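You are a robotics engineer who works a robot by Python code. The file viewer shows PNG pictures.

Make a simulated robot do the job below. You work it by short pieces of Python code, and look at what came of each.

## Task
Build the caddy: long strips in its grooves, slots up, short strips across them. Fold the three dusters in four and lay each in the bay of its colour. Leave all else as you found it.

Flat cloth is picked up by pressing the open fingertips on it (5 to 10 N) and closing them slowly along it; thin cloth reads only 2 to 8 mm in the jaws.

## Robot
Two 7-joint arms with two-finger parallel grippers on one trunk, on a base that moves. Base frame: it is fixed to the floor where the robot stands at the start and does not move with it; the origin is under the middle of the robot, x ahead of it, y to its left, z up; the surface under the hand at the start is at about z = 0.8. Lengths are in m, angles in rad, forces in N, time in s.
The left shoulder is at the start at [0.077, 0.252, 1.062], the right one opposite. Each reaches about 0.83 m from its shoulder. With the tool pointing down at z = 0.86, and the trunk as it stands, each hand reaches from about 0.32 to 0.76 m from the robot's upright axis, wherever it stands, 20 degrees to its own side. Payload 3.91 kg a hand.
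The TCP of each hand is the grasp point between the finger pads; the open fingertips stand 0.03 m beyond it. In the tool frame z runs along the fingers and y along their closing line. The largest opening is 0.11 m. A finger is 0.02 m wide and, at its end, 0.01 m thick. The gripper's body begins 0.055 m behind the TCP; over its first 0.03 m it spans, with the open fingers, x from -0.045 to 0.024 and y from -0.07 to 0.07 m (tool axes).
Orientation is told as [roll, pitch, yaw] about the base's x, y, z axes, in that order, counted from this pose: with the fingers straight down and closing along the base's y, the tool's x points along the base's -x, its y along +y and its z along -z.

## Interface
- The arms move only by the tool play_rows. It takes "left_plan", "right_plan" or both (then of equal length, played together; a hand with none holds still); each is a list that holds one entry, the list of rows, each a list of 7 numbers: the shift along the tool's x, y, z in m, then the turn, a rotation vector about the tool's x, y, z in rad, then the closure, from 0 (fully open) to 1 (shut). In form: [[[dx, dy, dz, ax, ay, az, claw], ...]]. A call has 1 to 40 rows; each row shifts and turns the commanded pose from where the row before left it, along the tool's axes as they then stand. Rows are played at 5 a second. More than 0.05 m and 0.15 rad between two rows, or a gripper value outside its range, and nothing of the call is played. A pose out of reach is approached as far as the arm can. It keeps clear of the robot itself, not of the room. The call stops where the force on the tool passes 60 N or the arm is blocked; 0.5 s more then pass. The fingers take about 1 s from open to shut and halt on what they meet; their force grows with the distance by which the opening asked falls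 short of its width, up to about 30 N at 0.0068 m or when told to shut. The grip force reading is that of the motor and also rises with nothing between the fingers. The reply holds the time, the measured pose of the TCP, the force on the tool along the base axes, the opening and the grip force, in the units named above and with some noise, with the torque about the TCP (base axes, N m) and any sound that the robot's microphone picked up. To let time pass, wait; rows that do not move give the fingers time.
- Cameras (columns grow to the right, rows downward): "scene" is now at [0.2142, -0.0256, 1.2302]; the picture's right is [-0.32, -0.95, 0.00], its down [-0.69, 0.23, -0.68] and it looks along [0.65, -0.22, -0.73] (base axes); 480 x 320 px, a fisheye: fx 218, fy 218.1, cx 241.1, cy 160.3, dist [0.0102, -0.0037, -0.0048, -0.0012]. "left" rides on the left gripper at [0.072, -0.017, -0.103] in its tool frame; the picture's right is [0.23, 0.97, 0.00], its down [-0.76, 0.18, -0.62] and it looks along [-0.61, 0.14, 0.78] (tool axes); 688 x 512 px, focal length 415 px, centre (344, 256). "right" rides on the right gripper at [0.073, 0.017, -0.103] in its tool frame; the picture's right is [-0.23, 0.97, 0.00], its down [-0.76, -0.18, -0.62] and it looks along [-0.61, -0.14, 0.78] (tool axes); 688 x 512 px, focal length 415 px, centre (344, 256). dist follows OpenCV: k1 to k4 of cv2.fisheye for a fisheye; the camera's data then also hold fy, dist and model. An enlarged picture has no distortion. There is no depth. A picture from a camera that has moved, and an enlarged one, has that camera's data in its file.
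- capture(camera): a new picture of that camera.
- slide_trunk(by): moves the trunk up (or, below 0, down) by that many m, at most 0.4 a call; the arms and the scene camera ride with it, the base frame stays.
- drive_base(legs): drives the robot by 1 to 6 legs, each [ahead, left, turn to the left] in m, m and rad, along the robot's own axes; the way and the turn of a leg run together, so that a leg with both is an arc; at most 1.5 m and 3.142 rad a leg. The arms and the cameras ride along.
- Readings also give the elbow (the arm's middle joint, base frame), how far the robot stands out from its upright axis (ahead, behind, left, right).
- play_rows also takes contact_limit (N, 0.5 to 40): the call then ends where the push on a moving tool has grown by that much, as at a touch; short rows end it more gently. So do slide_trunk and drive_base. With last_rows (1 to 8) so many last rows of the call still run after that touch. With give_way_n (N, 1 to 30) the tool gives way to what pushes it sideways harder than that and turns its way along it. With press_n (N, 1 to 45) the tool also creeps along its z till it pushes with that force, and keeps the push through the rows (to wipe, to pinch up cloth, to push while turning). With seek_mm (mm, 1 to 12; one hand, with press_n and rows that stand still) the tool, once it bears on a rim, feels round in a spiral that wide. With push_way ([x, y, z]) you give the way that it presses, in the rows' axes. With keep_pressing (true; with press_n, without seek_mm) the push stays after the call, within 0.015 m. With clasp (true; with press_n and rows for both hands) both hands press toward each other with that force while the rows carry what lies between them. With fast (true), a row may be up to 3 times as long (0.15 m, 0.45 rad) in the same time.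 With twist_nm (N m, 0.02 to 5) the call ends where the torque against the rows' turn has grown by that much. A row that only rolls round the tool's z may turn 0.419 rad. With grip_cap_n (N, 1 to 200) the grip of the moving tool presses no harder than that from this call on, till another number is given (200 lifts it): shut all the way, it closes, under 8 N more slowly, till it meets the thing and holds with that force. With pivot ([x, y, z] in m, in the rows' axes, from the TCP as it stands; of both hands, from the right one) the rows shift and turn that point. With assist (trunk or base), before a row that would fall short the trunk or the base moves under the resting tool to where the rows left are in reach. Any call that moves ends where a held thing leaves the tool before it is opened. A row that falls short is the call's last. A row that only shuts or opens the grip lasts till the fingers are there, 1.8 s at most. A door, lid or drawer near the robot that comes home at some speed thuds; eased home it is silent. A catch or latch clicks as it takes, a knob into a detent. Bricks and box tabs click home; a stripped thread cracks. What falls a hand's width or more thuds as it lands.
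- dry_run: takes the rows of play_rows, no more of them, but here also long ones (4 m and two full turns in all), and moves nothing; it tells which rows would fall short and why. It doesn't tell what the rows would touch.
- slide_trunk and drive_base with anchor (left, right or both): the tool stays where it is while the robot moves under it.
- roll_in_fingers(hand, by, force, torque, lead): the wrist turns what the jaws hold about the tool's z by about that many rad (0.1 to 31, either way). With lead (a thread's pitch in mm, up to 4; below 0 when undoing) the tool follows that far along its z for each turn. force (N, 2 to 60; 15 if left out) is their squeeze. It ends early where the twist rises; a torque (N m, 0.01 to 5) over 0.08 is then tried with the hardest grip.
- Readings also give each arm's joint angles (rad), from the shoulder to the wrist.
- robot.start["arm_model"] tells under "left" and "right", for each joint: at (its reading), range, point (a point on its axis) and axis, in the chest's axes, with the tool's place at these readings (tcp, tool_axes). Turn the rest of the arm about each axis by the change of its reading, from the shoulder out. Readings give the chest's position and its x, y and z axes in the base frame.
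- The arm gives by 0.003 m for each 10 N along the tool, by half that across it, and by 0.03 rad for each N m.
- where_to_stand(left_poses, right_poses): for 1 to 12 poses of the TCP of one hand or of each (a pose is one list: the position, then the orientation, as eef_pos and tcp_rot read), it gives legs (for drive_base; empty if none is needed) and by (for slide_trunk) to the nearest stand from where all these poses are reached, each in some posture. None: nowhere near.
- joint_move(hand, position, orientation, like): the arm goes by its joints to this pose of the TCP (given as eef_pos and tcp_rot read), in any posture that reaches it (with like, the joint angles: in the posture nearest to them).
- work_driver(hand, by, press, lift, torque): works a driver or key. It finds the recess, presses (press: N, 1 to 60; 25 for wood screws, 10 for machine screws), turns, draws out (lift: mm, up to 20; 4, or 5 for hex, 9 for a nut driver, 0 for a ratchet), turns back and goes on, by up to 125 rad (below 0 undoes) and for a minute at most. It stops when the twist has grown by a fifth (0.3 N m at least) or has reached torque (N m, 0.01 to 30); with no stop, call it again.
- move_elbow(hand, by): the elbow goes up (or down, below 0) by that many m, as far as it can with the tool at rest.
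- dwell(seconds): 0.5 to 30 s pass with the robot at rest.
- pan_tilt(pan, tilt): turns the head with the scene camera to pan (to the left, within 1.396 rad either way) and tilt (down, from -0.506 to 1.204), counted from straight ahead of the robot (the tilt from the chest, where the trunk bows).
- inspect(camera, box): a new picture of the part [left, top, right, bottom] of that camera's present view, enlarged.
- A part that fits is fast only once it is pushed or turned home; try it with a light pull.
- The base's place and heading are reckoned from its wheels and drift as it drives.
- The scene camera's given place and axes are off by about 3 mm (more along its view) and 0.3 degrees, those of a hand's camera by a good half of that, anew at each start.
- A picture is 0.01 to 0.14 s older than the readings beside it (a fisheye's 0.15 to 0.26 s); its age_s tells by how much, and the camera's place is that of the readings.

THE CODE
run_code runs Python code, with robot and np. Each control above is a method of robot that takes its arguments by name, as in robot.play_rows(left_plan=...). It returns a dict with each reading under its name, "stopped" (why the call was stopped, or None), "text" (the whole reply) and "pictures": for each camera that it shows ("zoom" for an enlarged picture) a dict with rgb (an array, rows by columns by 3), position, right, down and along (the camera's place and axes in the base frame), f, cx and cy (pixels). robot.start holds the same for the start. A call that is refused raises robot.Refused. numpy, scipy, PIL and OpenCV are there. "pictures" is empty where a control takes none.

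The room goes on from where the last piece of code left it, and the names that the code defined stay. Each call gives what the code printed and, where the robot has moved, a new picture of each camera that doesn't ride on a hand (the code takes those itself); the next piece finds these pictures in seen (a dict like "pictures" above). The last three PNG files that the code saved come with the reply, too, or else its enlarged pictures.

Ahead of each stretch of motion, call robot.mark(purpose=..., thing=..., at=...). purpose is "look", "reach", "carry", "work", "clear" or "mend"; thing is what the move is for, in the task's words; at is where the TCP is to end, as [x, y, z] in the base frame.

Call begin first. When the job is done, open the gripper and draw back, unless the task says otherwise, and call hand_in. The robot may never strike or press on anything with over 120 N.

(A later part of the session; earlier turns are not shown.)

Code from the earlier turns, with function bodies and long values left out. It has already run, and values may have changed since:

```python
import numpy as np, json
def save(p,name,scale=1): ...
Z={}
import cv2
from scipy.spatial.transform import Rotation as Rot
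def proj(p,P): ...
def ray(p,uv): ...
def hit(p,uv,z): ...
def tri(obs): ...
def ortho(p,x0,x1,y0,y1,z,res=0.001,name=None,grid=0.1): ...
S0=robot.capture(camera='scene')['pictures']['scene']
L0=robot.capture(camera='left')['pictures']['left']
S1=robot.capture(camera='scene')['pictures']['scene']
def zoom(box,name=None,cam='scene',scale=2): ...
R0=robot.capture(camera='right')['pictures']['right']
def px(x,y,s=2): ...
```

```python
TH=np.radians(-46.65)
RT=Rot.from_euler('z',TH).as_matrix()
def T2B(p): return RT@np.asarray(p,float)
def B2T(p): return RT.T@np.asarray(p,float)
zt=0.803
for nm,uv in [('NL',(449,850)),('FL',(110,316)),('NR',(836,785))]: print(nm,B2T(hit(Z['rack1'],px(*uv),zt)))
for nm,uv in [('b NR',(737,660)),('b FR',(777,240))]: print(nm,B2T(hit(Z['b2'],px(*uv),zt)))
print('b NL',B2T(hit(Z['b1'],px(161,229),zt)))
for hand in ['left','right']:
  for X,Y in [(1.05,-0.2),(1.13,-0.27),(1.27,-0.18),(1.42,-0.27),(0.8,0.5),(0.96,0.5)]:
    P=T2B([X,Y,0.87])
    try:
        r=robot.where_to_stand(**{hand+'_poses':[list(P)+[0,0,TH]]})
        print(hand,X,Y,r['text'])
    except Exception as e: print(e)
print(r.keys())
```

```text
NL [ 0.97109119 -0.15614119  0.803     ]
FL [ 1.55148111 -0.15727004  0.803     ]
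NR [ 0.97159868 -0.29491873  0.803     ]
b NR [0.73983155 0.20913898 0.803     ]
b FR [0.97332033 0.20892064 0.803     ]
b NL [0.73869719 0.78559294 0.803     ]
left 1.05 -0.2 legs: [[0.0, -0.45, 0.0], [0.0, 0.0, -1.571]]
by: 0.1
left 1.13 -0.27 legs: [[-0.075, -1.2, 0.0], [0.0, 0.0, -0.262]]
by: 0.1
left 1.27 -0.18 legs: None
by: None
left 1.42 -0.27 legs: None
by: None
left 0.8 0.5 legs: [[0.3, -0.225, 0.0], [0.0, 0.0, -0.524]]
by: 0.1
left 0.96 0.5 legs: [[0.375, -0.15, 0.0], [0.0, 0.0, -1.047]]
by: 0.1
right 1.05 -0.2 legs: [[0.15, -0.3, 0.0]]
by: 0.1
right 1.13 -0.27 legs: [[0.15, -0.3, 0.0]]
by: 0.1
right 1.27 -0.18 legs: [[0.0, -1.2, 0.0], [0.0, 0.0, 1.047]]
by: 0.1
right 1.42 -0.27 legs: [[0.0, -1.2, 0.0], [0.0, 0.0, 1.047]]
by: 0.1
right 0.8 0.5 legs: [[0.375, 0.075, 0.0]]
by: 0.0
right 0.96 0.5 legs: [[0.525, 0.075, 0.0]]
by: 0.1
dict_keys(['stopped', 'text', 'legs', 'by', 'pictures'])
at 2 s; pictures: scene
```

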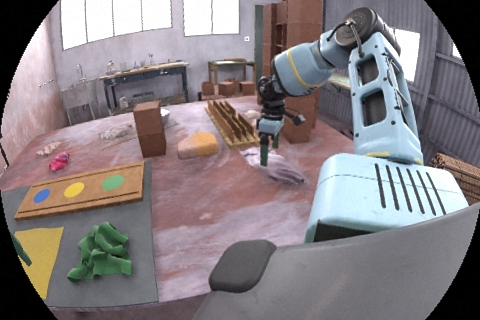

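```python
def height_at(p,uv,XY):
    d=ray(p,uv); o=np.asarray(p['position']); t=(np.asarray(XY[:2])-o[:2])@d[:2]/(d[:2]@d[:2]); return o+d*t
p=Z['rack2']
c=hit(p,px(360,684),zt); top=height_at(p,px(359,616),c); print('rack h',top[2]-zt)
zr=top[2]
c=hit(p,px(416,589),zr); print(B2T(c)); top=height_at(p,px(413,384),c); print('strip1 top',top[2],top[2]-zr)
zs=top[2]
c=hit(p,px(545,567),zr); print(B2T(c)); top=height_at(p,px(543,366),c); print('strip2 top',top[2],top[2]-zr)
p=Z['rack1']
for nm,uv in [('L1 near',(491,607)),('L1 slot1',(475,589)),('L1 s2',(340,417)),('L1 s3',(238,283)),('L1 s4',(153,175)),('L1 far',(146,163)),
  ('L2 near',(595,595)),('L2 far',(219,158)),('S3n near',(659,573)),('S3n far',(478,376)),('S4n near',(755,561)),('S4n far',(564,367)),
  ('S3f near',(436,331)),('S3f far',(311,196)),('S4f near',(517,322)),('S4f far',(384,188))]:
    print(nm,np.round(B2T(hit(p,px(*uv),zs)),4))
p=Z['b2']
c=hit(p,px(737,660),zt+0.002); print('base corner',B2T(c)); top=height_at(p,px(722,616),c); print('base top',top[2]); zb=top[2]
for nm,uv in [('g1 end',(690,560)),('g2 end',(729,254)),('FR',(765,206)),('green',(323,465))]: print(nm,B2T(hit(p,px(*uv),zb)))
p=Z['b1']
for nm,uv in [('g1 end',(189,195)),('g2 end',(311,97)),('NL',(147,218)),('blue',(362,123)),('yel',(516,94)),('green',(648,70))]: print(nm,B2T(hit(p,px(*uv),zb)))
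```

```text
rack h 0.019996472099969576
[ 0.9804417  -0.17488408  0.82299647]
strip1 top 0.8812388060906673 0.05824233399069767
[ 0.9812625  -0.21099214  0.82299647]
strip2 top 0.8806029203995829 0.057606448299613255
L1 near [ 0.9843 -0.1763  0.8812]
L1 slot1 [ 0.9997 -0.1758  0.8812]
L1 s2 [ 1.1684 -0.1757  0.8812]
L1 s3 [ 1.3381 -0.1768  0.8812]
L1 s4 [ 1.5111 -0.1767  0.8812]
L1 far [ 1.5324 -0.1778  0.8812]
L2 near [ 0.9822 -0.211   0.8812]
L2 far [ 1.5295 -0.2126  0.8812]
S3n near [ 0.9921 -0.2367  0.8812]
S3n far [ 1.1944 -0.2376  0.8812]
S4n near [ 0.991  -0.2703  0.8812]
S4n far [ 1.1932 -0.2723  0.8812]
S3f near [ 1.251  -0.2376  0.8812]
S3f far [ 1.4529 -0.2381  0.8812]
S4f near [ 1.2509 -0.2718  0.8812]
S4f far [ 1.4543 -0.2732  0.8812]
base corner [0.73734327 0.20852522 0.805     ]
base top 0.8213818939925397
g1 end [0.76598284 0.21875349 0.82138189]
g2 end [0.93672592 0.21857314 0.82138189]
FR [0.96667903 0.20842367 0.82138189]
green [0.85029959 0.32713063 0.82138189]
g1 end [0.76532124 0.77198177 0.82138189]
g2 end [0.94207685 0.77714866 0.82138189]
NL [0.73932975 0.7847172  0.82138189]
blue [0.8487598  0.66885077 0.82138189]
yel [0.85122563 0.49817343 0.82138189]
green [0.85122517 0.32678129 0.82138189]
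at 2 s; pictures: none, as the robot has not moved
```

```python
import time
p=Z['rack3']
for nm,uv in [('st1 NL',(349,618)),('st1 NR',(484,602)),('st1 FL',(283,555)),('st2 NR',(530,506)),('st3 L',(120,341)),('edge',(845,592)),('edge',(550,432)),('faredge',(0,291))]:
    print(nm,np.round(B2T(hit(p,px(*uv),zt)),3))
for nm,uv,tv in [('small NL',(429,472),(401,334)),('small NR',(496,462),(474,320)),('sponge L',(535,476),(535,440)),('sponge R',(652,460),(652,425))]:
    c=hit(S1,px(*uv,3),zt); print(nm,np.round(B2T(c),3),height_at(S1,px(*tv,3),c)[2])
print('small far top',B2T(hit(S1,px(478,301,3),1.0)),B2T(hit(S1,px(411,312,3),1.0)))
for nm,uv in [('table NL',(193,345)),('FL',(641,90))]: print(nm,B2T(hit(S0,px(*uv,3),zt)))
print('leg',B2T(hit(S0,px(540,565,3),0)),'stool',B2T(hit(S0,px(157,727,3),0)),B2T(hit(S0,px(178,856,3),0)))
R0M=np.diag([-1.,1,-1])
def tool_R(yawT,tilt=0,roll=0):
    # yaw in table frame; tilt>0: fingers point forward
    return Rot.from_euler('z',TH+yawT).as_matrix()@Rot.from_euler('y',-tilt).as_matrix()@Rot.from_euler('x',roll).as_matrix()@R0M
def R2rpy(R): return Rot.from_matrix(R@R0M.T).as_euler('xyz')
def rpy2R(a): return Rot.from_euler('xyz',a).as_matrix()@R0M
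def pose(PT,R): return list(T2B(PT))+list(R2rpy(R))
def wts(hand,poses):
    r=robot.where_to_stand(**{hand+'_poses':poses})
    if r['legs'] is None: return None
    x,y,h=cur['robot x, y, heading']
    for a,l,t in r['legs']:
        x+=a*np.cos(h)-l*np.sin(h); y+=a*np.sin(h)+l*np.cos(h); h+=t
    return np.round(B2T([x,y,0])[:2],3),round(np.degrees(h-TH),1),r['by']
cur=robot.start
d=np.radians
print('z',tool_R(0,d(30))[:,2],B2T(tool_R(0,d(30))[:,2]))
for X,Y,t in [(1.258,-0.176,20),(1.258,-0.176,30),(1.258,-0.21,30),(1.2,-0.21,20),(1.33,-0.25,45),(1.33,-0.28,45),(1.35,-0.28,45),(1.35,-0.28,60),(1.31,-0.28,30)]:
    print(X,Y,t,wts('right',[pose([X,Y,0.865],tool_R(0,d(t)))]))
print('both',wts('right',[pose([1.258,-0.2,0.875],tool_R(0,d(30))),pose([0.937,0.497,0.875],tool_R(d(90),d(30)))]))
print('both',wts('right',[pose([1.22,-0.2,0.875],tool_R(0,d(25))),pose([0.937,0.46,0.875],tool_R(d(90),d(25)))]))
```

```text
st1 NL [ 0.931 -0.433  0.803]
st1 NR [ 0.922 -0.533  0.803]
st1 FL [ 1.035 -0.44   0.803]
st2 NR [ 1.052 -0.665  0.803]
st3 L [ 1.555 -0.533  0.803]
edge [ 0.852 -0.777  0.803]
edge [ 1.184 -0.782  0.803]
faredge [ 1.776 -0.479  0.803]
small NL [1.039 0.223 0.803] 1.0130244518541365
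small NR [1.033 0.122 0.803] 1.0166755294404204
sponge L [0.972 0.069 0.803] 0.8574765436070162
sponge R [ 0.96  -0.095  0.803] 0.8574516813093507
small far top [1.19993954 0.11743456 1.        ] [1.20231046 0.22549324 1.        ]
table NL [0.38604482 1.21338653 0.803     ]
FL [1.75882767 1.25284115 0.803     ]
leg [0.74054531 0.93781603 0.        ] stool [-0.21501409  1.53298591  0.        ] [-0.3800167   1.21304842  0.        ]
z [ 0.3432266 -0.363587  -0.8660254] [ 5.00000000e-01  8.09262121e-18 -8.66025404e-01]
1.258 -0.176 20 (array([ 0.875, -0.821]), np.float64(106.7), 0.1)
1.258 -0.176 30 None
1.258 -0.21 30 (array([ 0.875, -0.821]), np.float64(106.7), 0.1)
1.2 -0.21 20 (array([ 0.323, -0.094]), np.float64(46.7), 0.1)
1.33 -0.25 45 (array([ 0.824, -0.875]), np.float64(106.7), 0.0)
1.33 -0.28 45 (array([ 0.769, -0.824]), np.float64(106.7), 0.1)
1.35 -0.28 45 (array([ 0.769, -0.824]), np.float64(106.7), 0.1)
1.35 -0.28 60 (array([ 0.769, -0.824]), np.float64(106.7), 0.1)
1.31 -0.28 30 (array([ 0.769, -0.824]), np.float64(106.7), 0.1)
both None
both None
at 2 s; pictures: scene
```

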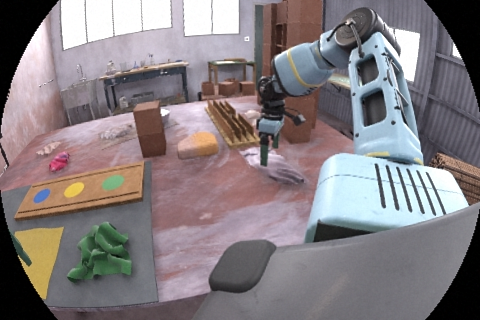

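```python
AM=robot.start['arm_model']
def fk_chest(hand,q,all=False):
    m=AM[hand]; R=np.eye(3); t=np.zeros(3); pts=[]
    for i in range(7):
        a=np.array(m['axis'][i]); a/=np.linalg.norm(a); p=np.array(m['point'][i])
        pts.append(R@p+t)
        Ri=Rot.from_rotvec(a*(q[i]-m['at'][i])).as_matrix()
        t=R@(p-Ri@p)+t; R=R@Ri
    P=R@np.array(m['tcp'])+t; RR=R@np.array(m['tool_axes']).T
    return (P,RR,pts) if all else (P,RR)
def chest(st): return np.array(st['chest position']),np.array(st['chest axes']).T
c,C=chest(cur)
for h in ['left','right']:
    P,RR,pts=fk_chest(h,cur[h+'_joint angles'],True)
    print(c+C@P,cur[h+'_eef_pos'],R2rpy(C@RR)); print(np.round([c+C@p for p in pts],3))
    print(np.linalg.norm(pts[3]-pts[1]),np.linalg.norm(pts[5]-pts[3]),np.linalg.norm(P-pts[5]))
def rel_row(P0,R0,P1,R1,claw):
    return list(R0.T@(P1-P0))+list(Rot.from_matrix(R0.T@R1).as_rotvec())+[claw]
def dry_at(hand,PT,R,stand):
    # emulate a stand (X,Y,phi in table frame) by moving the target instead
    X,Y,phi=stand; hb=TH+phi; x,y,h=cur['robot x, y, heading']
    Rz=Rot.from_euler('z',h-hb).as_matrix()
    P=Rz@(T2B(PT)-T2B([X,Y,0]))+np.array([x,y,0]); RR=Rz@R
    row=rel_row(np.array(cur[hand+'_eef_pos']),rpy2R(cur[hand+'_tcp_rot']),P,RR,0)
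    return robot.dry_run(**{hand+'_plan':[[row]]})
r=dry_at('right',[1.258,-0.2,0.87],tool_R(0,d(30)),(0.323,-0.094,d(46.7))); print(r['text']); print(r.keys())
r=dry_at('right',[1.258,-0.2,0.87],tool_R(0,d(30)),(0.323,0.0,d(60))); print(r['text'])
r=dry_at('right',[1.258,-0.2,0.87],tool_R(0,d(30)),(0.37,0.0,d(60))); print(r['text'])
```

```text
[0.49603484 0.04034054 1.05691221] [0.4954, 0.0397, 1.0572] [ 0.00631128  0.00506179 -0.00042837]
[[0.077 0.182 1.062]
 [0.077 0.252 1.062]
 [0.166 0.28  1.096]
 [0.383 0.318 1.179]
 [0.437 0.235 1.207]
 [0.497 0.039 1.247]
 [0.497 0.039 1.192]]
0.3341825088361364 0.30868308818369977 0.19003962744170924
[ 0.33074934 -0.66152603  0.9350059 ] [0.3313, -0.6614, 0.9357] [-0.00456386  0.00405708  0.00693256]
[[ 0.077 -0.182  1.062]
 [ 0.077 -0.252  1.062]
 [ 0.082 -0.323  1.132]
 [ 0.116 -0.502  1.28 ]
 [ 0.187 -0.568  1.244]
 [ 0.332 -0.661  1.125]
 [ 0.331 -0.661  1.07 ]]
0.334146704852577 0.30868574985116076 0.18992216826872224
every row is in reach
dict_keys(['stopped', 'text', 'every row is in reach', 'pictures'])
every row is in reach
every row is in reach
at 2 s; pictures: scene
```

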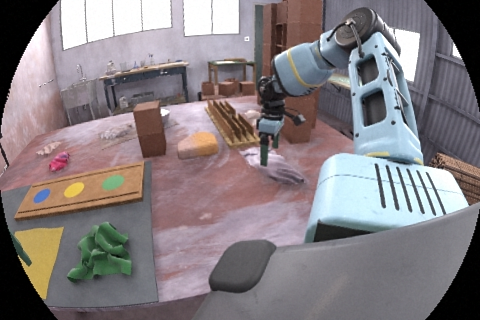

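```python
t0=time.time()
res=set()
rng=np.random.default_rng(0)
for i in range(90):
    hand=['right','right','left'][i%3]
    X=rng.uniform(0.95,1.25); Y=rng.uniform(-0.1,0.6); t=rng.uniform(0,45); z=rng.uniform(0.82,0.9)
    o=wts(hand,[pose([X,Y,z],tool_R(0,d(t)))])
    if o is not None: res.add((o[2],float(o[1]),float(o[0][0]),float(o[0][1])))
    if time.time()-t0>100: break
for r in sorted(res): print(r)
print(time.time()-t0)
```

```text
(0.0, -43.3, 0.217, -0.097)
(0.0, -13.3, 0.211, 0.115)
(0.0, -13.3, 0.262, 0.169)
(0.0, -13.3, 0.265, 0.063)
(0.0, -13.3, 0.268, -0.043)
(0.0, 46.7, 0.198, 0.539)
(0.0, 46.7, 0.201, 0.433)
(0.0, 46.7, 0.204, 0.327)
(0.0, 46.7, 0.207, 0.221)
(0.0, 46.7, 0.211, 0.115)
(0.0, 46.7, 0.214, 0.009)
(0.1, -43.3, 0.31, 0.33)
(0.1, -43.3, 0.314, 0.224)
(0.1, -43.3, 0.317, 0.118)
(0.1, -43.3, 0.32, 0.012)
(0.1, -43.3, 0.326, -0.2)
(0.1, -13.3, 0.317, 0.118)
(0.1, -13.3, 0.371, 0.066)
(0.1, -13.3, 0.374, -0.04)
(0.1, -13.3, 0.378, -0.146)
(0.1, 31.7, 0.365, 0.278)
(0.1, 46.7, 0.262, 0.169)
(0.1, 46.7, 0.265, 0.063)
(0.1, 46.7, 0.301, 0.648)
(0.1, 46.7, 0.304, 0.542)
(0.1, 46.7, 0.307, 0.436)
(0.1, 46.7, 0.31, 0.33)
(0.1, 46.7, 0.314, 0.224)
(0.1, 46.7, 0.317, 0.118)
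(0.1, 46.7, 0.32, 0.012)
17.32571244239807
at 2 s; pictures: scene
```

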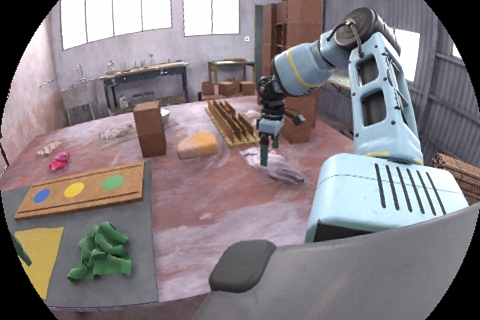

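```python
def show(r,keys=None):
    print('t',r['time'],'stopped',r['stopped'])
    for h in ['left','right']:
        P=np.array(r[h+'_eef_pos'])
        print(h,'T',np.round(B2T(P),4),'rpy',r[h+'_tcp_rot'],'F',r[h+'_ft_force'],'Tq',r[h+'_ft_torque'],'w',r[h+'_gripper_width'],'g',r[h+'_grasp_force'],'q',r[h+'_joint angles'],'elb',np.round(B2T(r[h+'_elbow']),3))
    x,y,h=r['robot x, y, heading']; print('base T',np.round(B2T([x,y,0])[:2],4),'phi',round(np.degrees(h-TH),2),'chest',r['chest position'],'trunk',r['trunk travel left (down, up)'],'out',r['stands out'])
    known=set(robot.start.keys())
    for k in r:
        if k not in known: print('  ',k,':',r[k])
def upd(r,quiet=False):
    global cur
    if 'left_eef_pos' in r: cur=r
    if not quiet: show(r)
    return r
robot.mark(purpose='reach',thing='long strip',at=[0.3313,-0.6614,1.036])
r=upd(robot.slide_trunk(by=0.1)); print(r['text'])
c,C=chest(cur); print(c+C@np.array([0.02,-0.252,0]))
```

```text
t 3.3 stopped None
left T [0.3112 0.3883 1.1566] rpy [0.004, 0.004, -0.005] F [-0.5, 0.3, 0.0] Tq [-0.05, -0.07, 0.01] w 0.11 g 0.0 q [2.114, 0.215, -1.178, 1.44, 1.646, -2.004, 1.26] elb [0.048 0.482 1.217]
right T [ 0.7084 -0.2125  1.0352] rpy [-0.003, 0.004, 0.008] F [0.0, -0.1, 0.0] Tq [0.0, 0.0, 0.01] w 0.11 g 0.2 q [0.101, 2.48, -0.768, 1.566, -0.269, 0.892, 2.351] elb [ 0.45  -0.212  1.395]
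base T [0.0018 0.0023] phi 46.71 chest [0.0385, 0.0, 1.1726] trunk [-0.425, 0.089] out [0.54, 0.28, 0.37, 0.73]
time: 3.3
left_eef_pos: [0.496, 0.0403, 1.1566]
left_tcp_rot: [0.004, 0.004, -0.005]
left_ft_force: [-0.5, 0.3, 0.0]
left_ft_torque: [-0.05, -0.07, 0.01]
left_gripper_width: 0.11
left_grasp_force: 0.0
left_joint angles: [2.114, 0.215, -1.178, 1.44, 1.646, -2.004, 1.26]
left_elbow: [0.3841, 0.296, 1.2171]
right_eef_pos: [0.3318, -0.661, 1.0352]
right_tcp_rot: [-0.003, 0.004, 0.008]
right_ft_force: [0.0, -0.1, 0.0]
right_ft_torque: [0.0, 0.0, 0.01]
right_gripper_width: 0.11
right_grasp_force: 0.2
right_joint angles: [0.101, 2.48, -0.768, 1.566, -0.269, 0.892, 2.351]
right_elbow: [0.1549, -0.473, 1.395]
trunk travel left (down, up): [-0.425, 0.089]
robot x, y, heading: [0.0029, 0.0003, 0.001]
stands out: [0.54, 0.28, 0.37, 0.73]
chest position: [0.0385, 0.0, 1.1726]
chest axes: [[0.9134, 0.0, -0.4071], [0.0, 1.0, 0.0], [0.4071, 0.0, 0.9134]]
head pan, tilt: [-1.152, 0.55]
[ 0.056768 -0.252     1.164458]
at 3 s; pictures: scene
```

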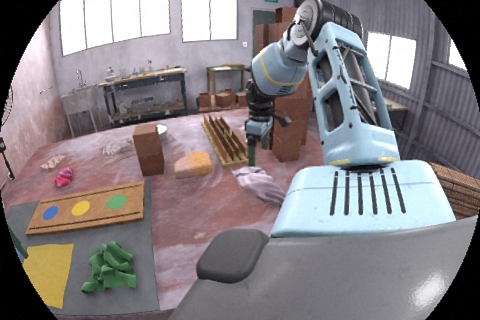

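```python
t0=time.time()
res=set()
for i in range(260):
    hand=['right','right','left'][i%3]
    X=rng.uniform(1.12,1.32); Y=rng.uniform(-0.1,0.5); t=rng.uniform(10,60); z=rng.uniform(0.84,1.0)
    yaw=rng.uniform(-20,40)*(1 if hand=='right' else -1)
    o=wts(hand,[pose([X,Y,z],tool_R(d(yaw),d(t)))])
    if o is not None and o[0][1]>-0.6: res.add((o[2],float(o[1]),float(o[0][0]),float(o[0][1])))
    if time.time()-t0>100: break
from collections import defaultdict
D=defaultdict(list)
for r in res: D[(r[0],r[1])].append(r[2])
for k in sorted(D): print(k,sorted(D[k])[-6:])
print(time.time()-t0)
```

```text
(0.0, -43.3) [0.31, 0.314, 0.317, 0.32, 0.323, 0.326]
(0.0, -13.3) [0.371]
(0.0, 31.7) [0.355, 0.359, 0.362, 0.365, 0.368, 0.371]
(0.0, 46.7) [0.304, 0.307, 0.31, 0.314, 0.317, 0.32]
53.406495571136475
at 3 s; pictures: scene
```

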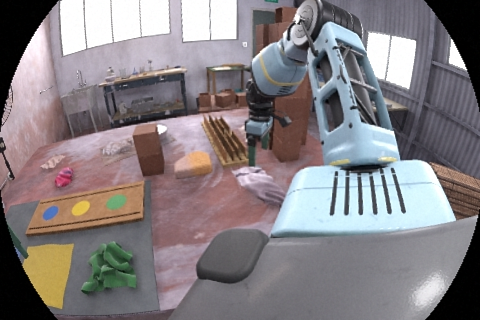

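```python
def baseT():
    x,y,h=cur['robot x, y, heading']; return B2T([x,y,0])[:2],h-TH
def drive_to(X,Y,phi=None,**kw):
    b,ph=baseT(); dv=np.array([X,Y])-b
    a=dv[0]*np.cos(ph)+dv[1]*np.sin(ph); l=-dv[0]*np.sin(ph)+dv[1]*np.cos(ph)
    return robot.drive_base(legs=[[float(a),float(l),0.0]],**kw)
robot.mark(purpose='reach',thing='long strip',at=list(T2B([1.025,-0.17,1.035])))
r=upd(drive_to(0.317,0.045))
def cap(c,name=None,s=1):
    p=robot.capture(camera=c)['pictures'][c]
    if name: save(p,name,s)
    return p
S2=cap('scene','scene.png',3); R2=cap('right','right.png',1.5); L2=cap('left','left.png',1.5)
```

```text
t 6.0 stopped None
left T [0.6266 0.4318 1.1566] rpy [0.004, 0.002, -0.003] F [-0.1, 0.4, 0.2] Tq [-0.06, -0.01, -0.01] w 0.11 g 0.0 q [2.115, 0.215, -1.178, 1.44, 1.646, -2.004, 1.26] elb [0.363 0.525 1.217]
right T [ 1.0247 -0.1686  1.0349] rpy [-0.004, 0.004, 0.01] F [-0.1, 0.0, 0.1] Tq [-0.01, -0.02, 0.0] w 0.11 g 0.1 q [0.103, 2.48, -0.768, 1.566, -0.269, 0.895, 2.351] elb [ 0.766 -0.167  1.395]
base T [0.3167 0.0405] phi 46.99 chest [0.2869, -0.2002, 1.1724] trunk [-0.425, 0.089] out [0.54, 0.28, 0.37, 0.73]
at 6 s; pictures: scene, scene.png, right.png, left.png
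```

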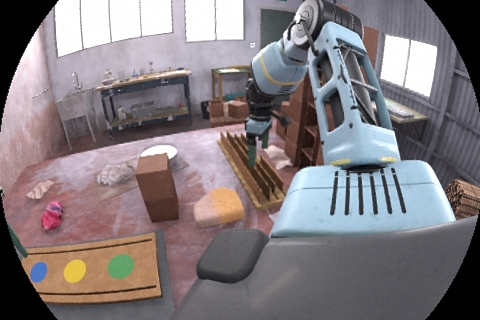

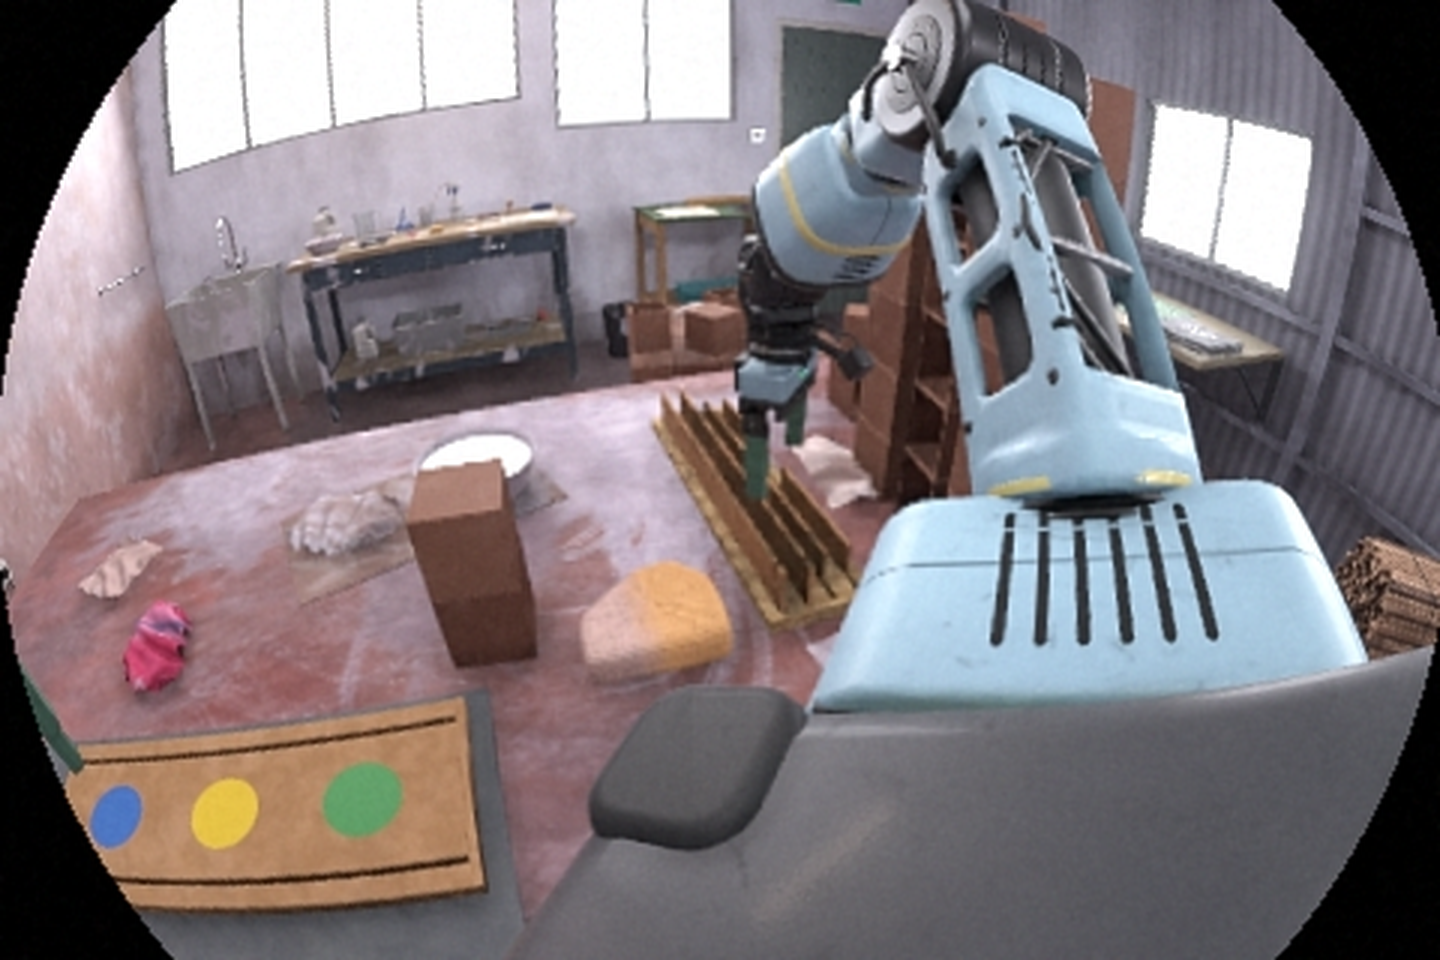

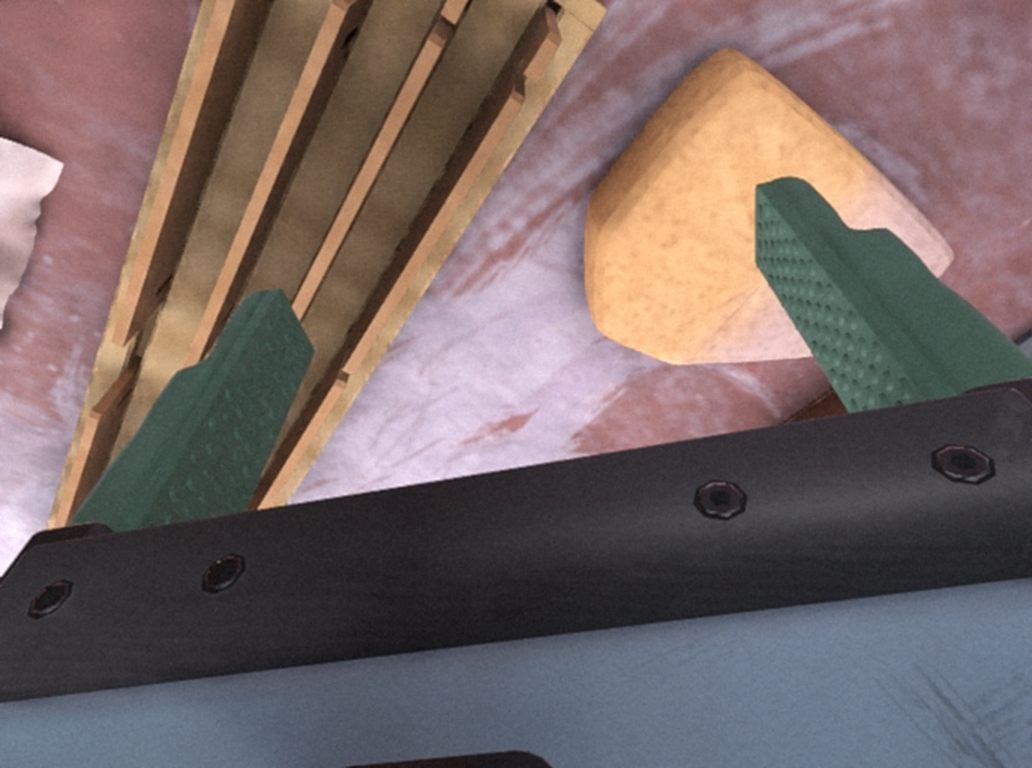

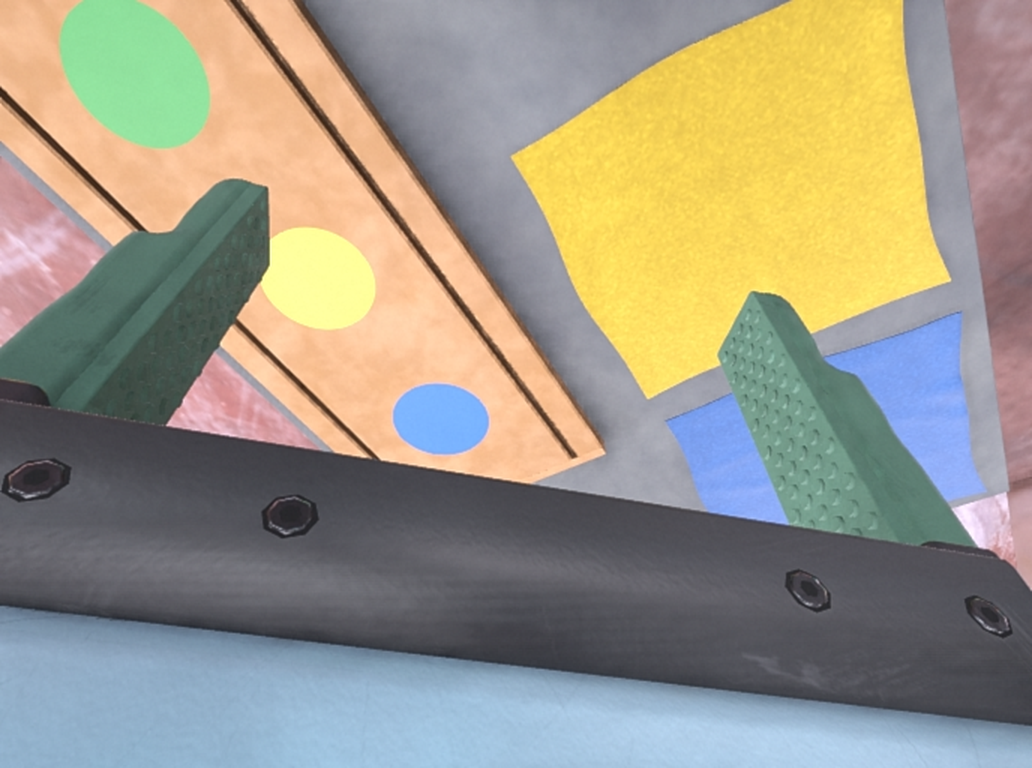

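```python
Z['r1']=zoom([212,124,292,214],'z1.png')
Z['r2']=zoom([245,172,290,215],'z2.png')
Z['c1']=zoom([120,225,175,305],'z3.png')
```

```text
at 6 s; pictures: z1.png, z2.png, z3.png
```

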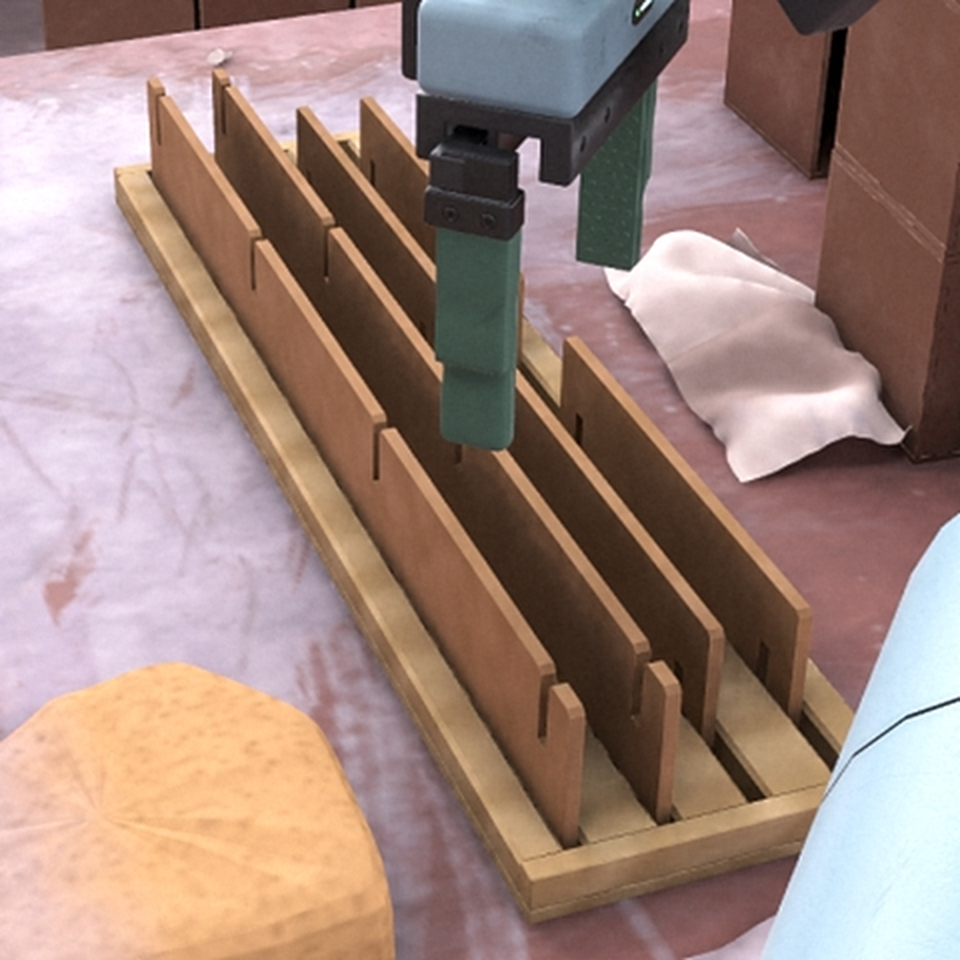

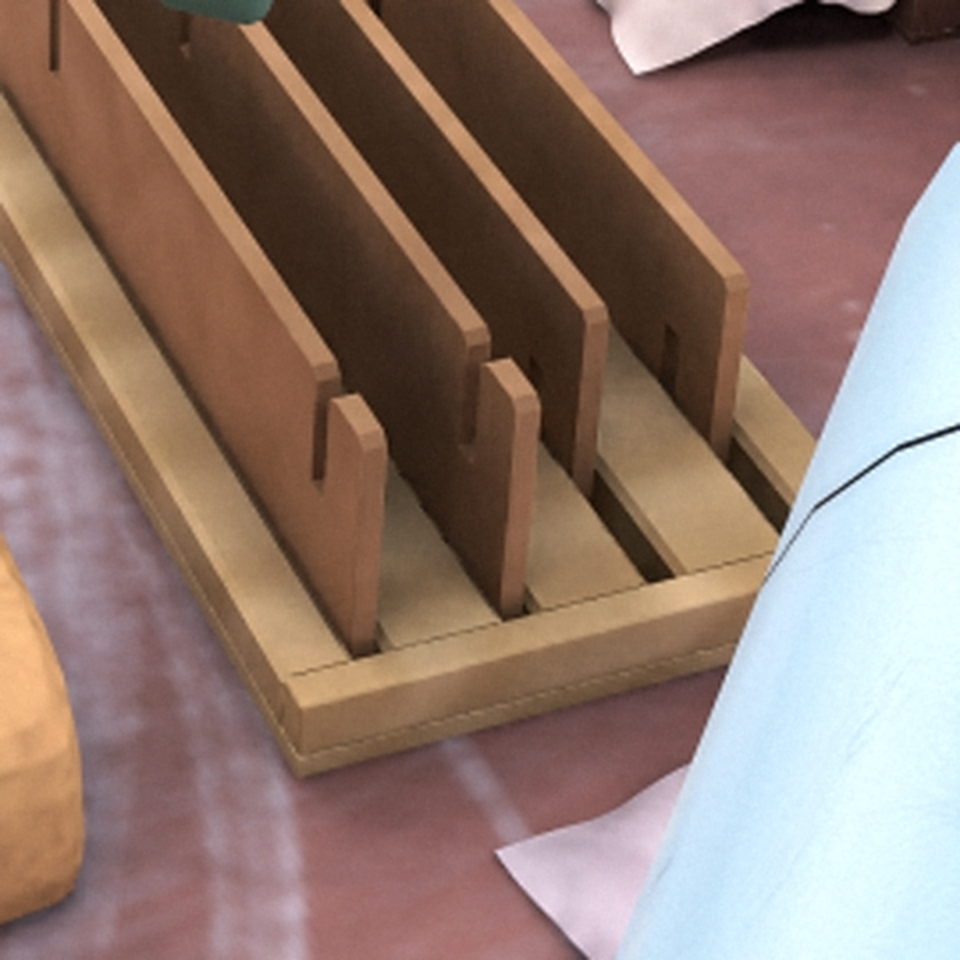

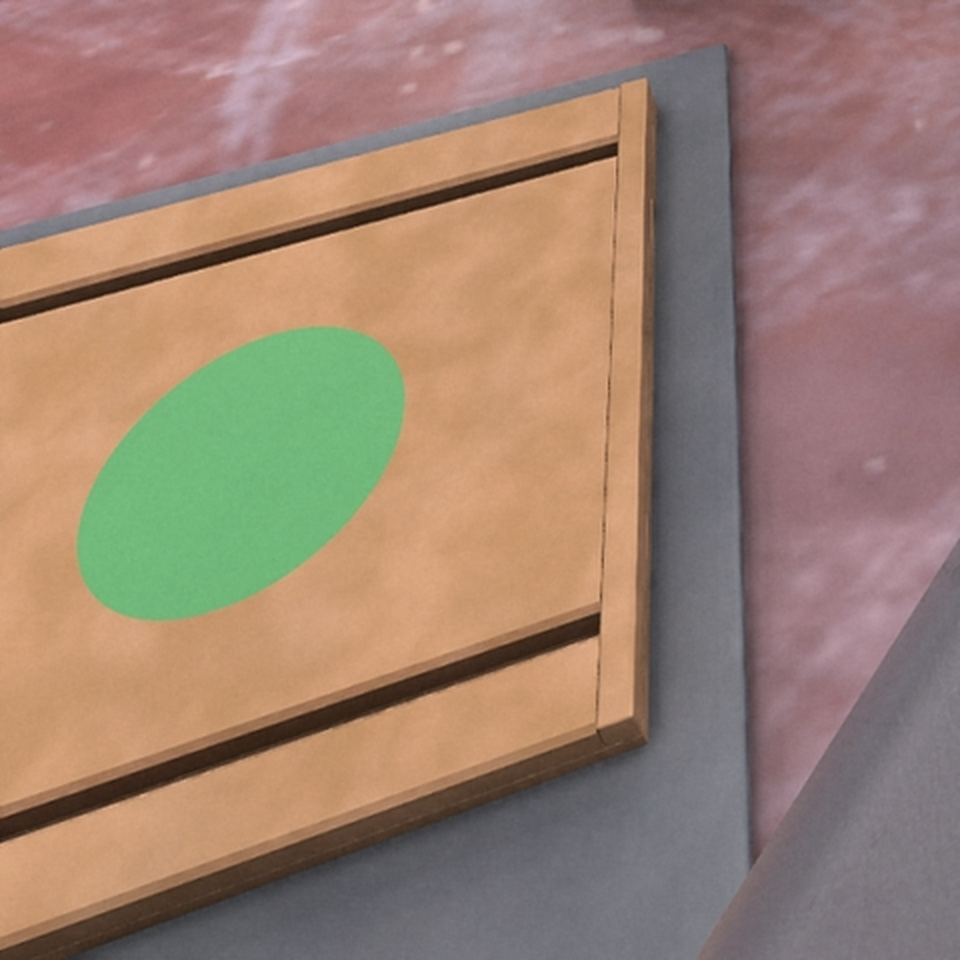

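```python
Z['rr1']=zoom([270,0,410,140],'z1.png','right')
Z['rr2']=zoom([40,170,260,350],'z2.png','right')
Z['ll1']=zoom([300,220,480,350],'z3.png','left')
```

```text
at 6 s; pictures: z1.png, z2.png, z3.png
```

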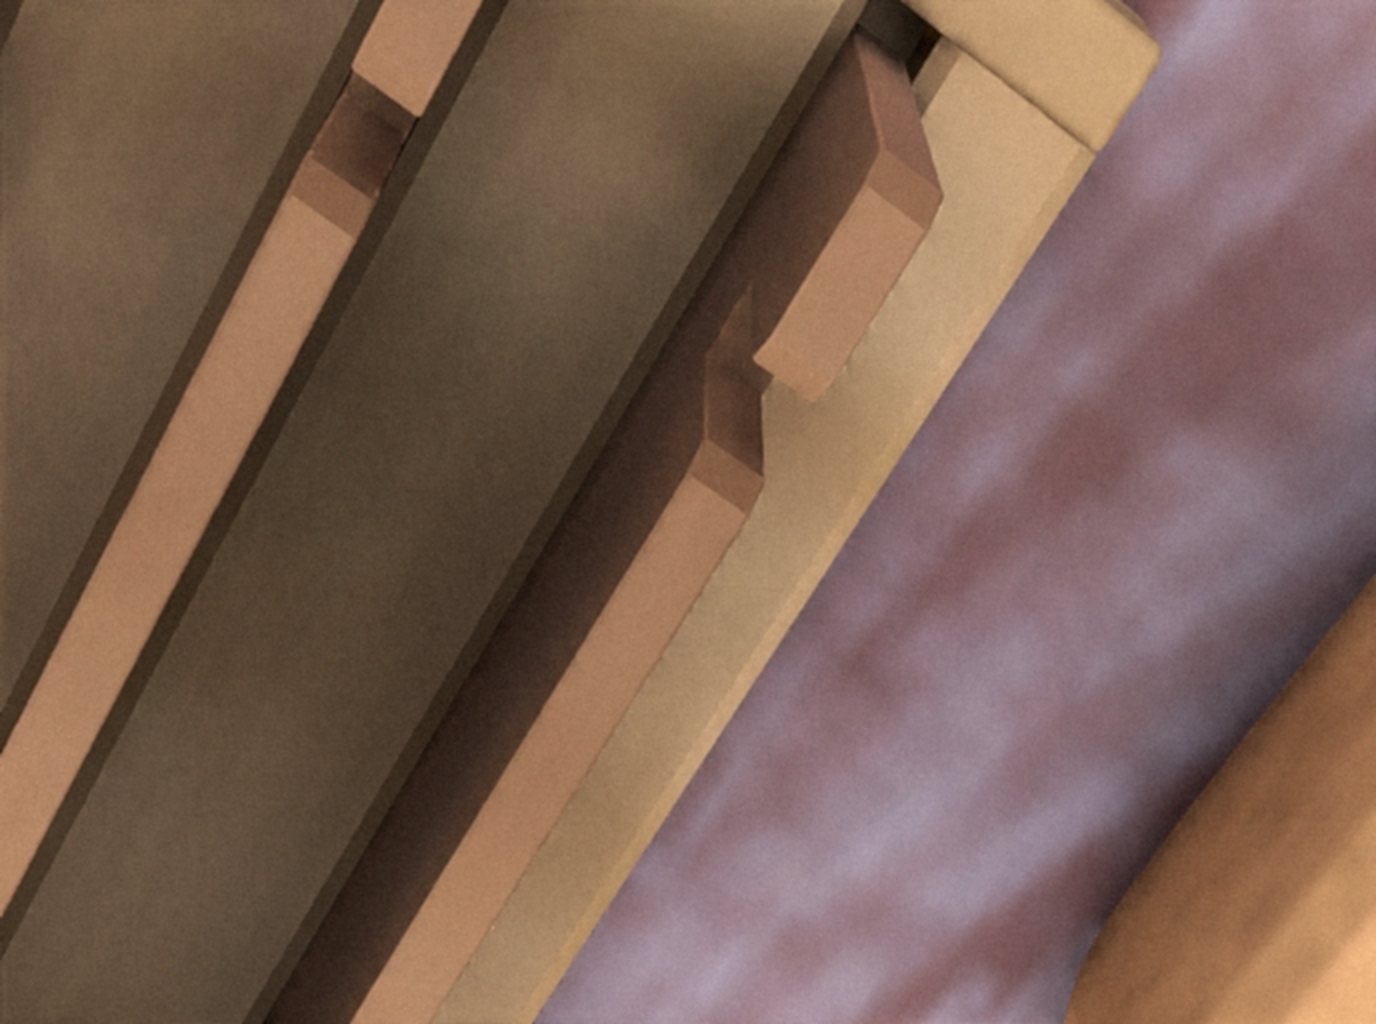

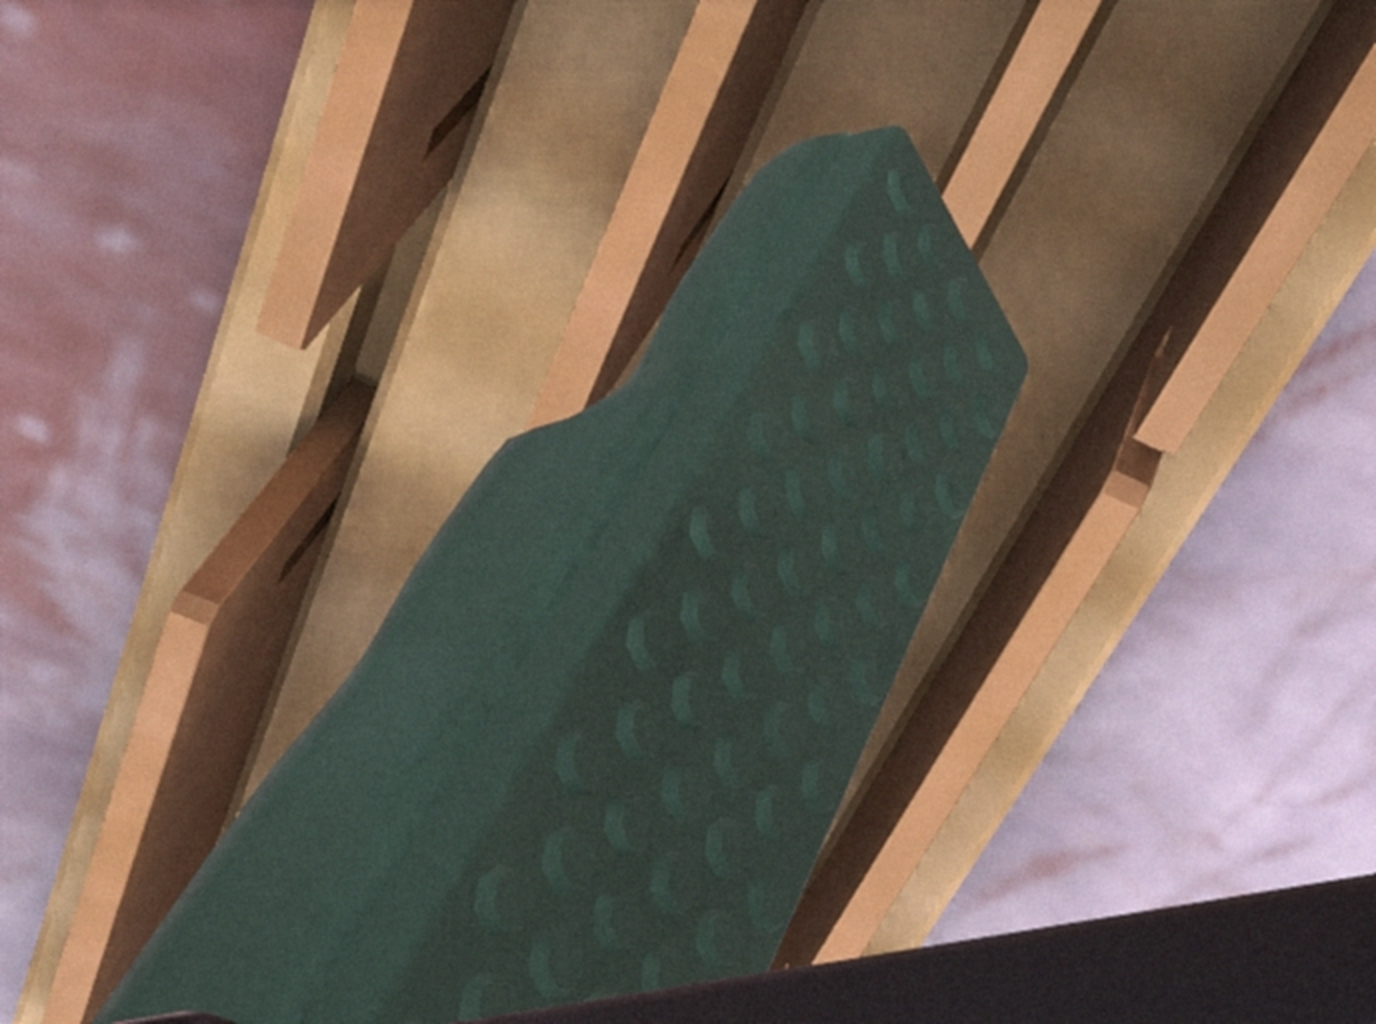

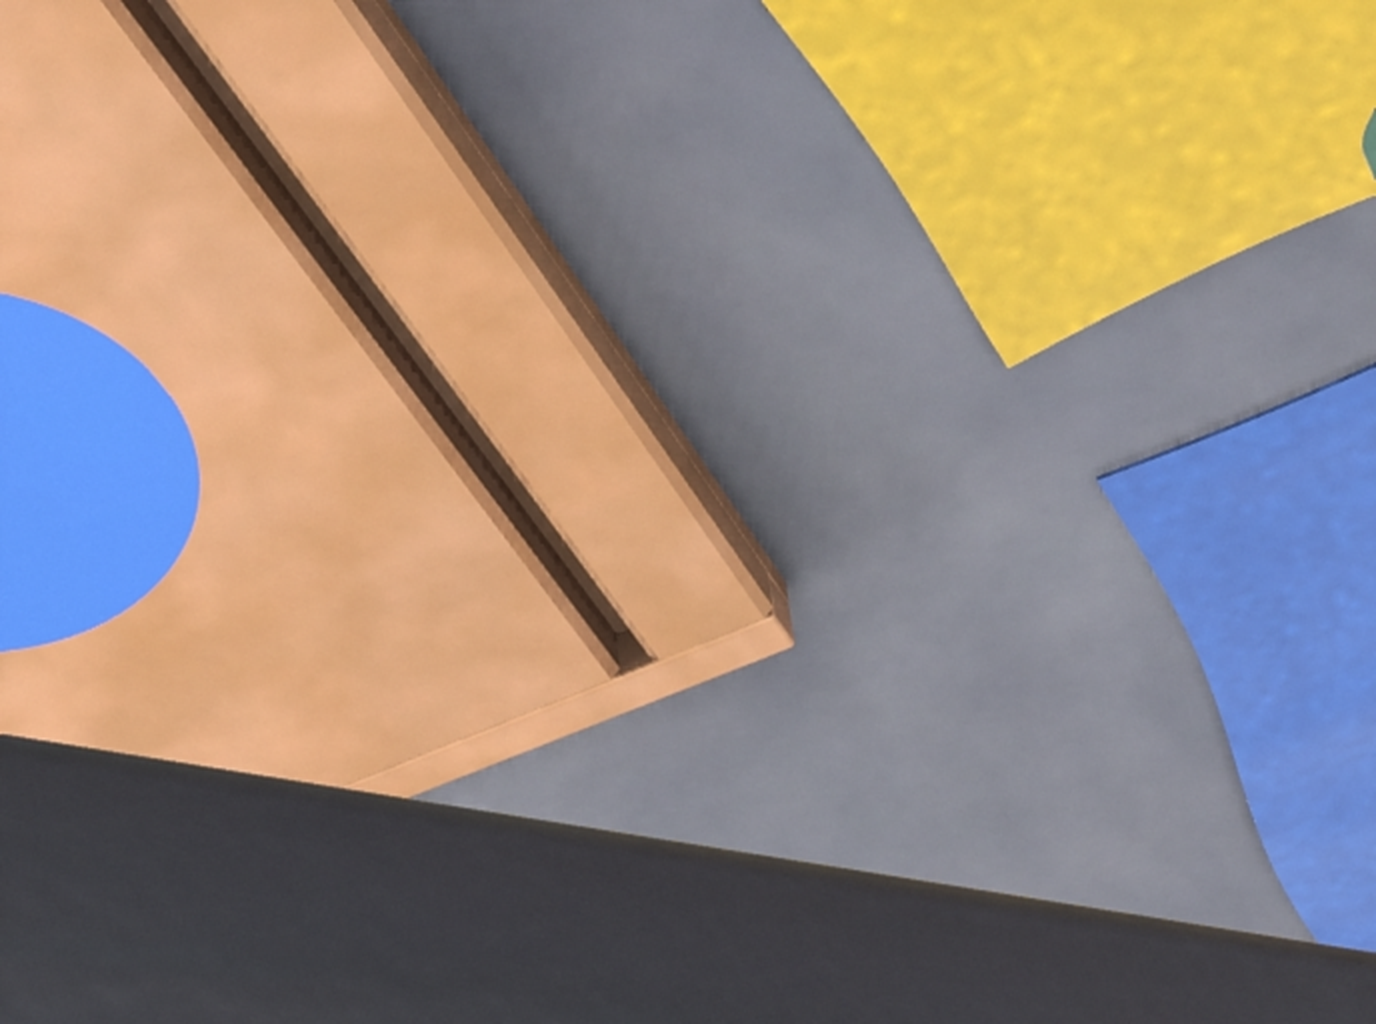

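```python
np.set_printoptions(precision=4,suppress=True,linewidth=200)
def mid(a,b): return ((a[0]+b[0])/2,(a[1]+b[1])/2)
def triT(nm,*obs):
    X,e=tri(obs); print(nm,B2T(X),e); return B2T(X)
triT('L1 tab near',(Z['rr1'],px(*mid((868,186),(924,229)))),(Z['r2'],px(*mid((359,436),(381,430)))))
triT('L1 tab far',(Z['rr1'],px(*mid((754,358),(811,403)))),(Z['r2'],px(*mid((334,398),(356,392)))))
triT('L1 after slot',(Z['rr1'],px(*mid((692,474),(746,514)))),(Z['r2'],px(*mid((314,368),(335,362)))))
triT('rack NL',(Z['rr1'],px(1160,48)),(Z['r2'],px(302,712)))
triT('L1 s2 near',(Z['rr2'],px(*mid((1133,438),(1170,453)))),(Z['r1'],px(*mid((381,430),(396,426)))))
triT('L1 s2 far',(Z['rr2'],px(*mid((1103,494),(1138,508)))),(Z['r1'],px(*mid((371,418),(385,414)))))
triT('4n far',(Z['rr2'],px(*mid((257,329),(302,349)))),(Z['r1'],px(*mid((567,339),(580,336)))))
def blob(p,rgbref,seed,tol=40):
    im=p['rgb'].astype(float); c=im[int(seed[1]),int(seed[0])]
    m=(np.linalg.norm(im-c,axis=2)<tol).astype(np.uint8)
    n,lab=cv2.connectedComponents(m); mm=(lab==lab[int(seed[1]),int(seed[0])]).astype(np.uint8)
    cs,_=cv2.findContours(mm,cv2.RETR_EXTERNAL,cv2.CHAIN_APPROX_NONE); return max(cs,key=len)[:,0,:]
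for z in [0.815,0.82,0.825]:
  for nm,p,seed in [('green L',L2,(90,50)),('green S',Z['c1'],(120,236)),('yel L',L2,(215,185)),('blue L',L2,(294,279))]:
    c=blob(p,None,seed); P=np.array([B2T(hit(p,uv,z)) for uv in c])[:,:2]
    A=np.c_[2*P,np.ones(len(P))]; s=np.linalg.lstsq(A,(P**2).sum(1),rcond=None)[0]
    print(z,nm,s[:2],np.sqrt(s[2]+s[:2]@s[:2]))
  print('g1 R',B2T(hit(Z['c1'],px(599,620),z)),'g2 R',B2T(hit(Z['c1'],px(618,146),z)),'g1 L',B2T(hit(Z['ll1'],px(636,668),z)))
```

```text
L1 tab near [ 0.9927 -0.1719  0.8803] [array([ 5.3, 17. ]), array([5.8, 1.8])]
L1 tab far [ 1.0074 -0.1723  0.879 ] [array([ 4.4, 13.7]), array([4.8, 1.6])]
L1 after slot [ 1.0171 -0.1718  0.8798] [array([ 4.5, 14. ]), array([5. , 1.8])]
rack NL [ 0.9756 -0.152   0.8232] [array([ 4.2, 15.5]), array([6. , 1.8])]
L1 s2 near [ 1.178  -0.1714  0.8783] [array([0.6, 3.7]), array([1.1, 0.9])]
L1 s2 far [ 1.1903 -0.171   0.877 ] [array([0.3, 2.2]), array([0.6, 0.6])]
4n far [ 1.2404 -0.2797  0.8651] [array([0.9, 2.2]), array([0.7, 0.4])]
0.815 green L [0.852  0.3245] 0.04495049263353346
0.815 green S [0.86   0.3326] 0.04501190738645101
0.815 yel L [0.8515 0.501 ] 0.04563826404295903
0.815 blue L [0.8527 0.6745] 0.04374035257792545
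g1 R [0.7739 0.2236 0.815 ] g2 R [0.9464 0.224  0.815 ] g1 L [0.7653 0.7861 0.815 ]
0.82 green L [0.849 0.325] 0.04444656334392235
0.82 green S [0.8564 0.3304] 0.04460091480622597
0.82 yel L [0.8486 0.4995] 0.04512662431153269
0.82 blue L [0.8498 0.671 ] 0.04324998988086086
g1 R [0.7711 0.2224 0.82  ] g2 R [0.942  0.2227 0.82  ] g1 L [0.7633 0.7814 0.82  ]
0.825 green L [0.8461 0.3255] 0.04394263405431592
0.825 green S [0.8529 0.3281] 0.044189922225984855
0.825 yel L [0.8456 0.498 ] 0.04461498458010904
0.825 blue L [0.8468 0.6676] 0.0427596271837963
g1 R [0.7683 0.2211 0.825 ] g2 R [0.9377 0.2215 0.825 ] g1 L [0.7614 0.7767 0.825 ]
at 6 s; pictures: none, as the robot has not moved
```

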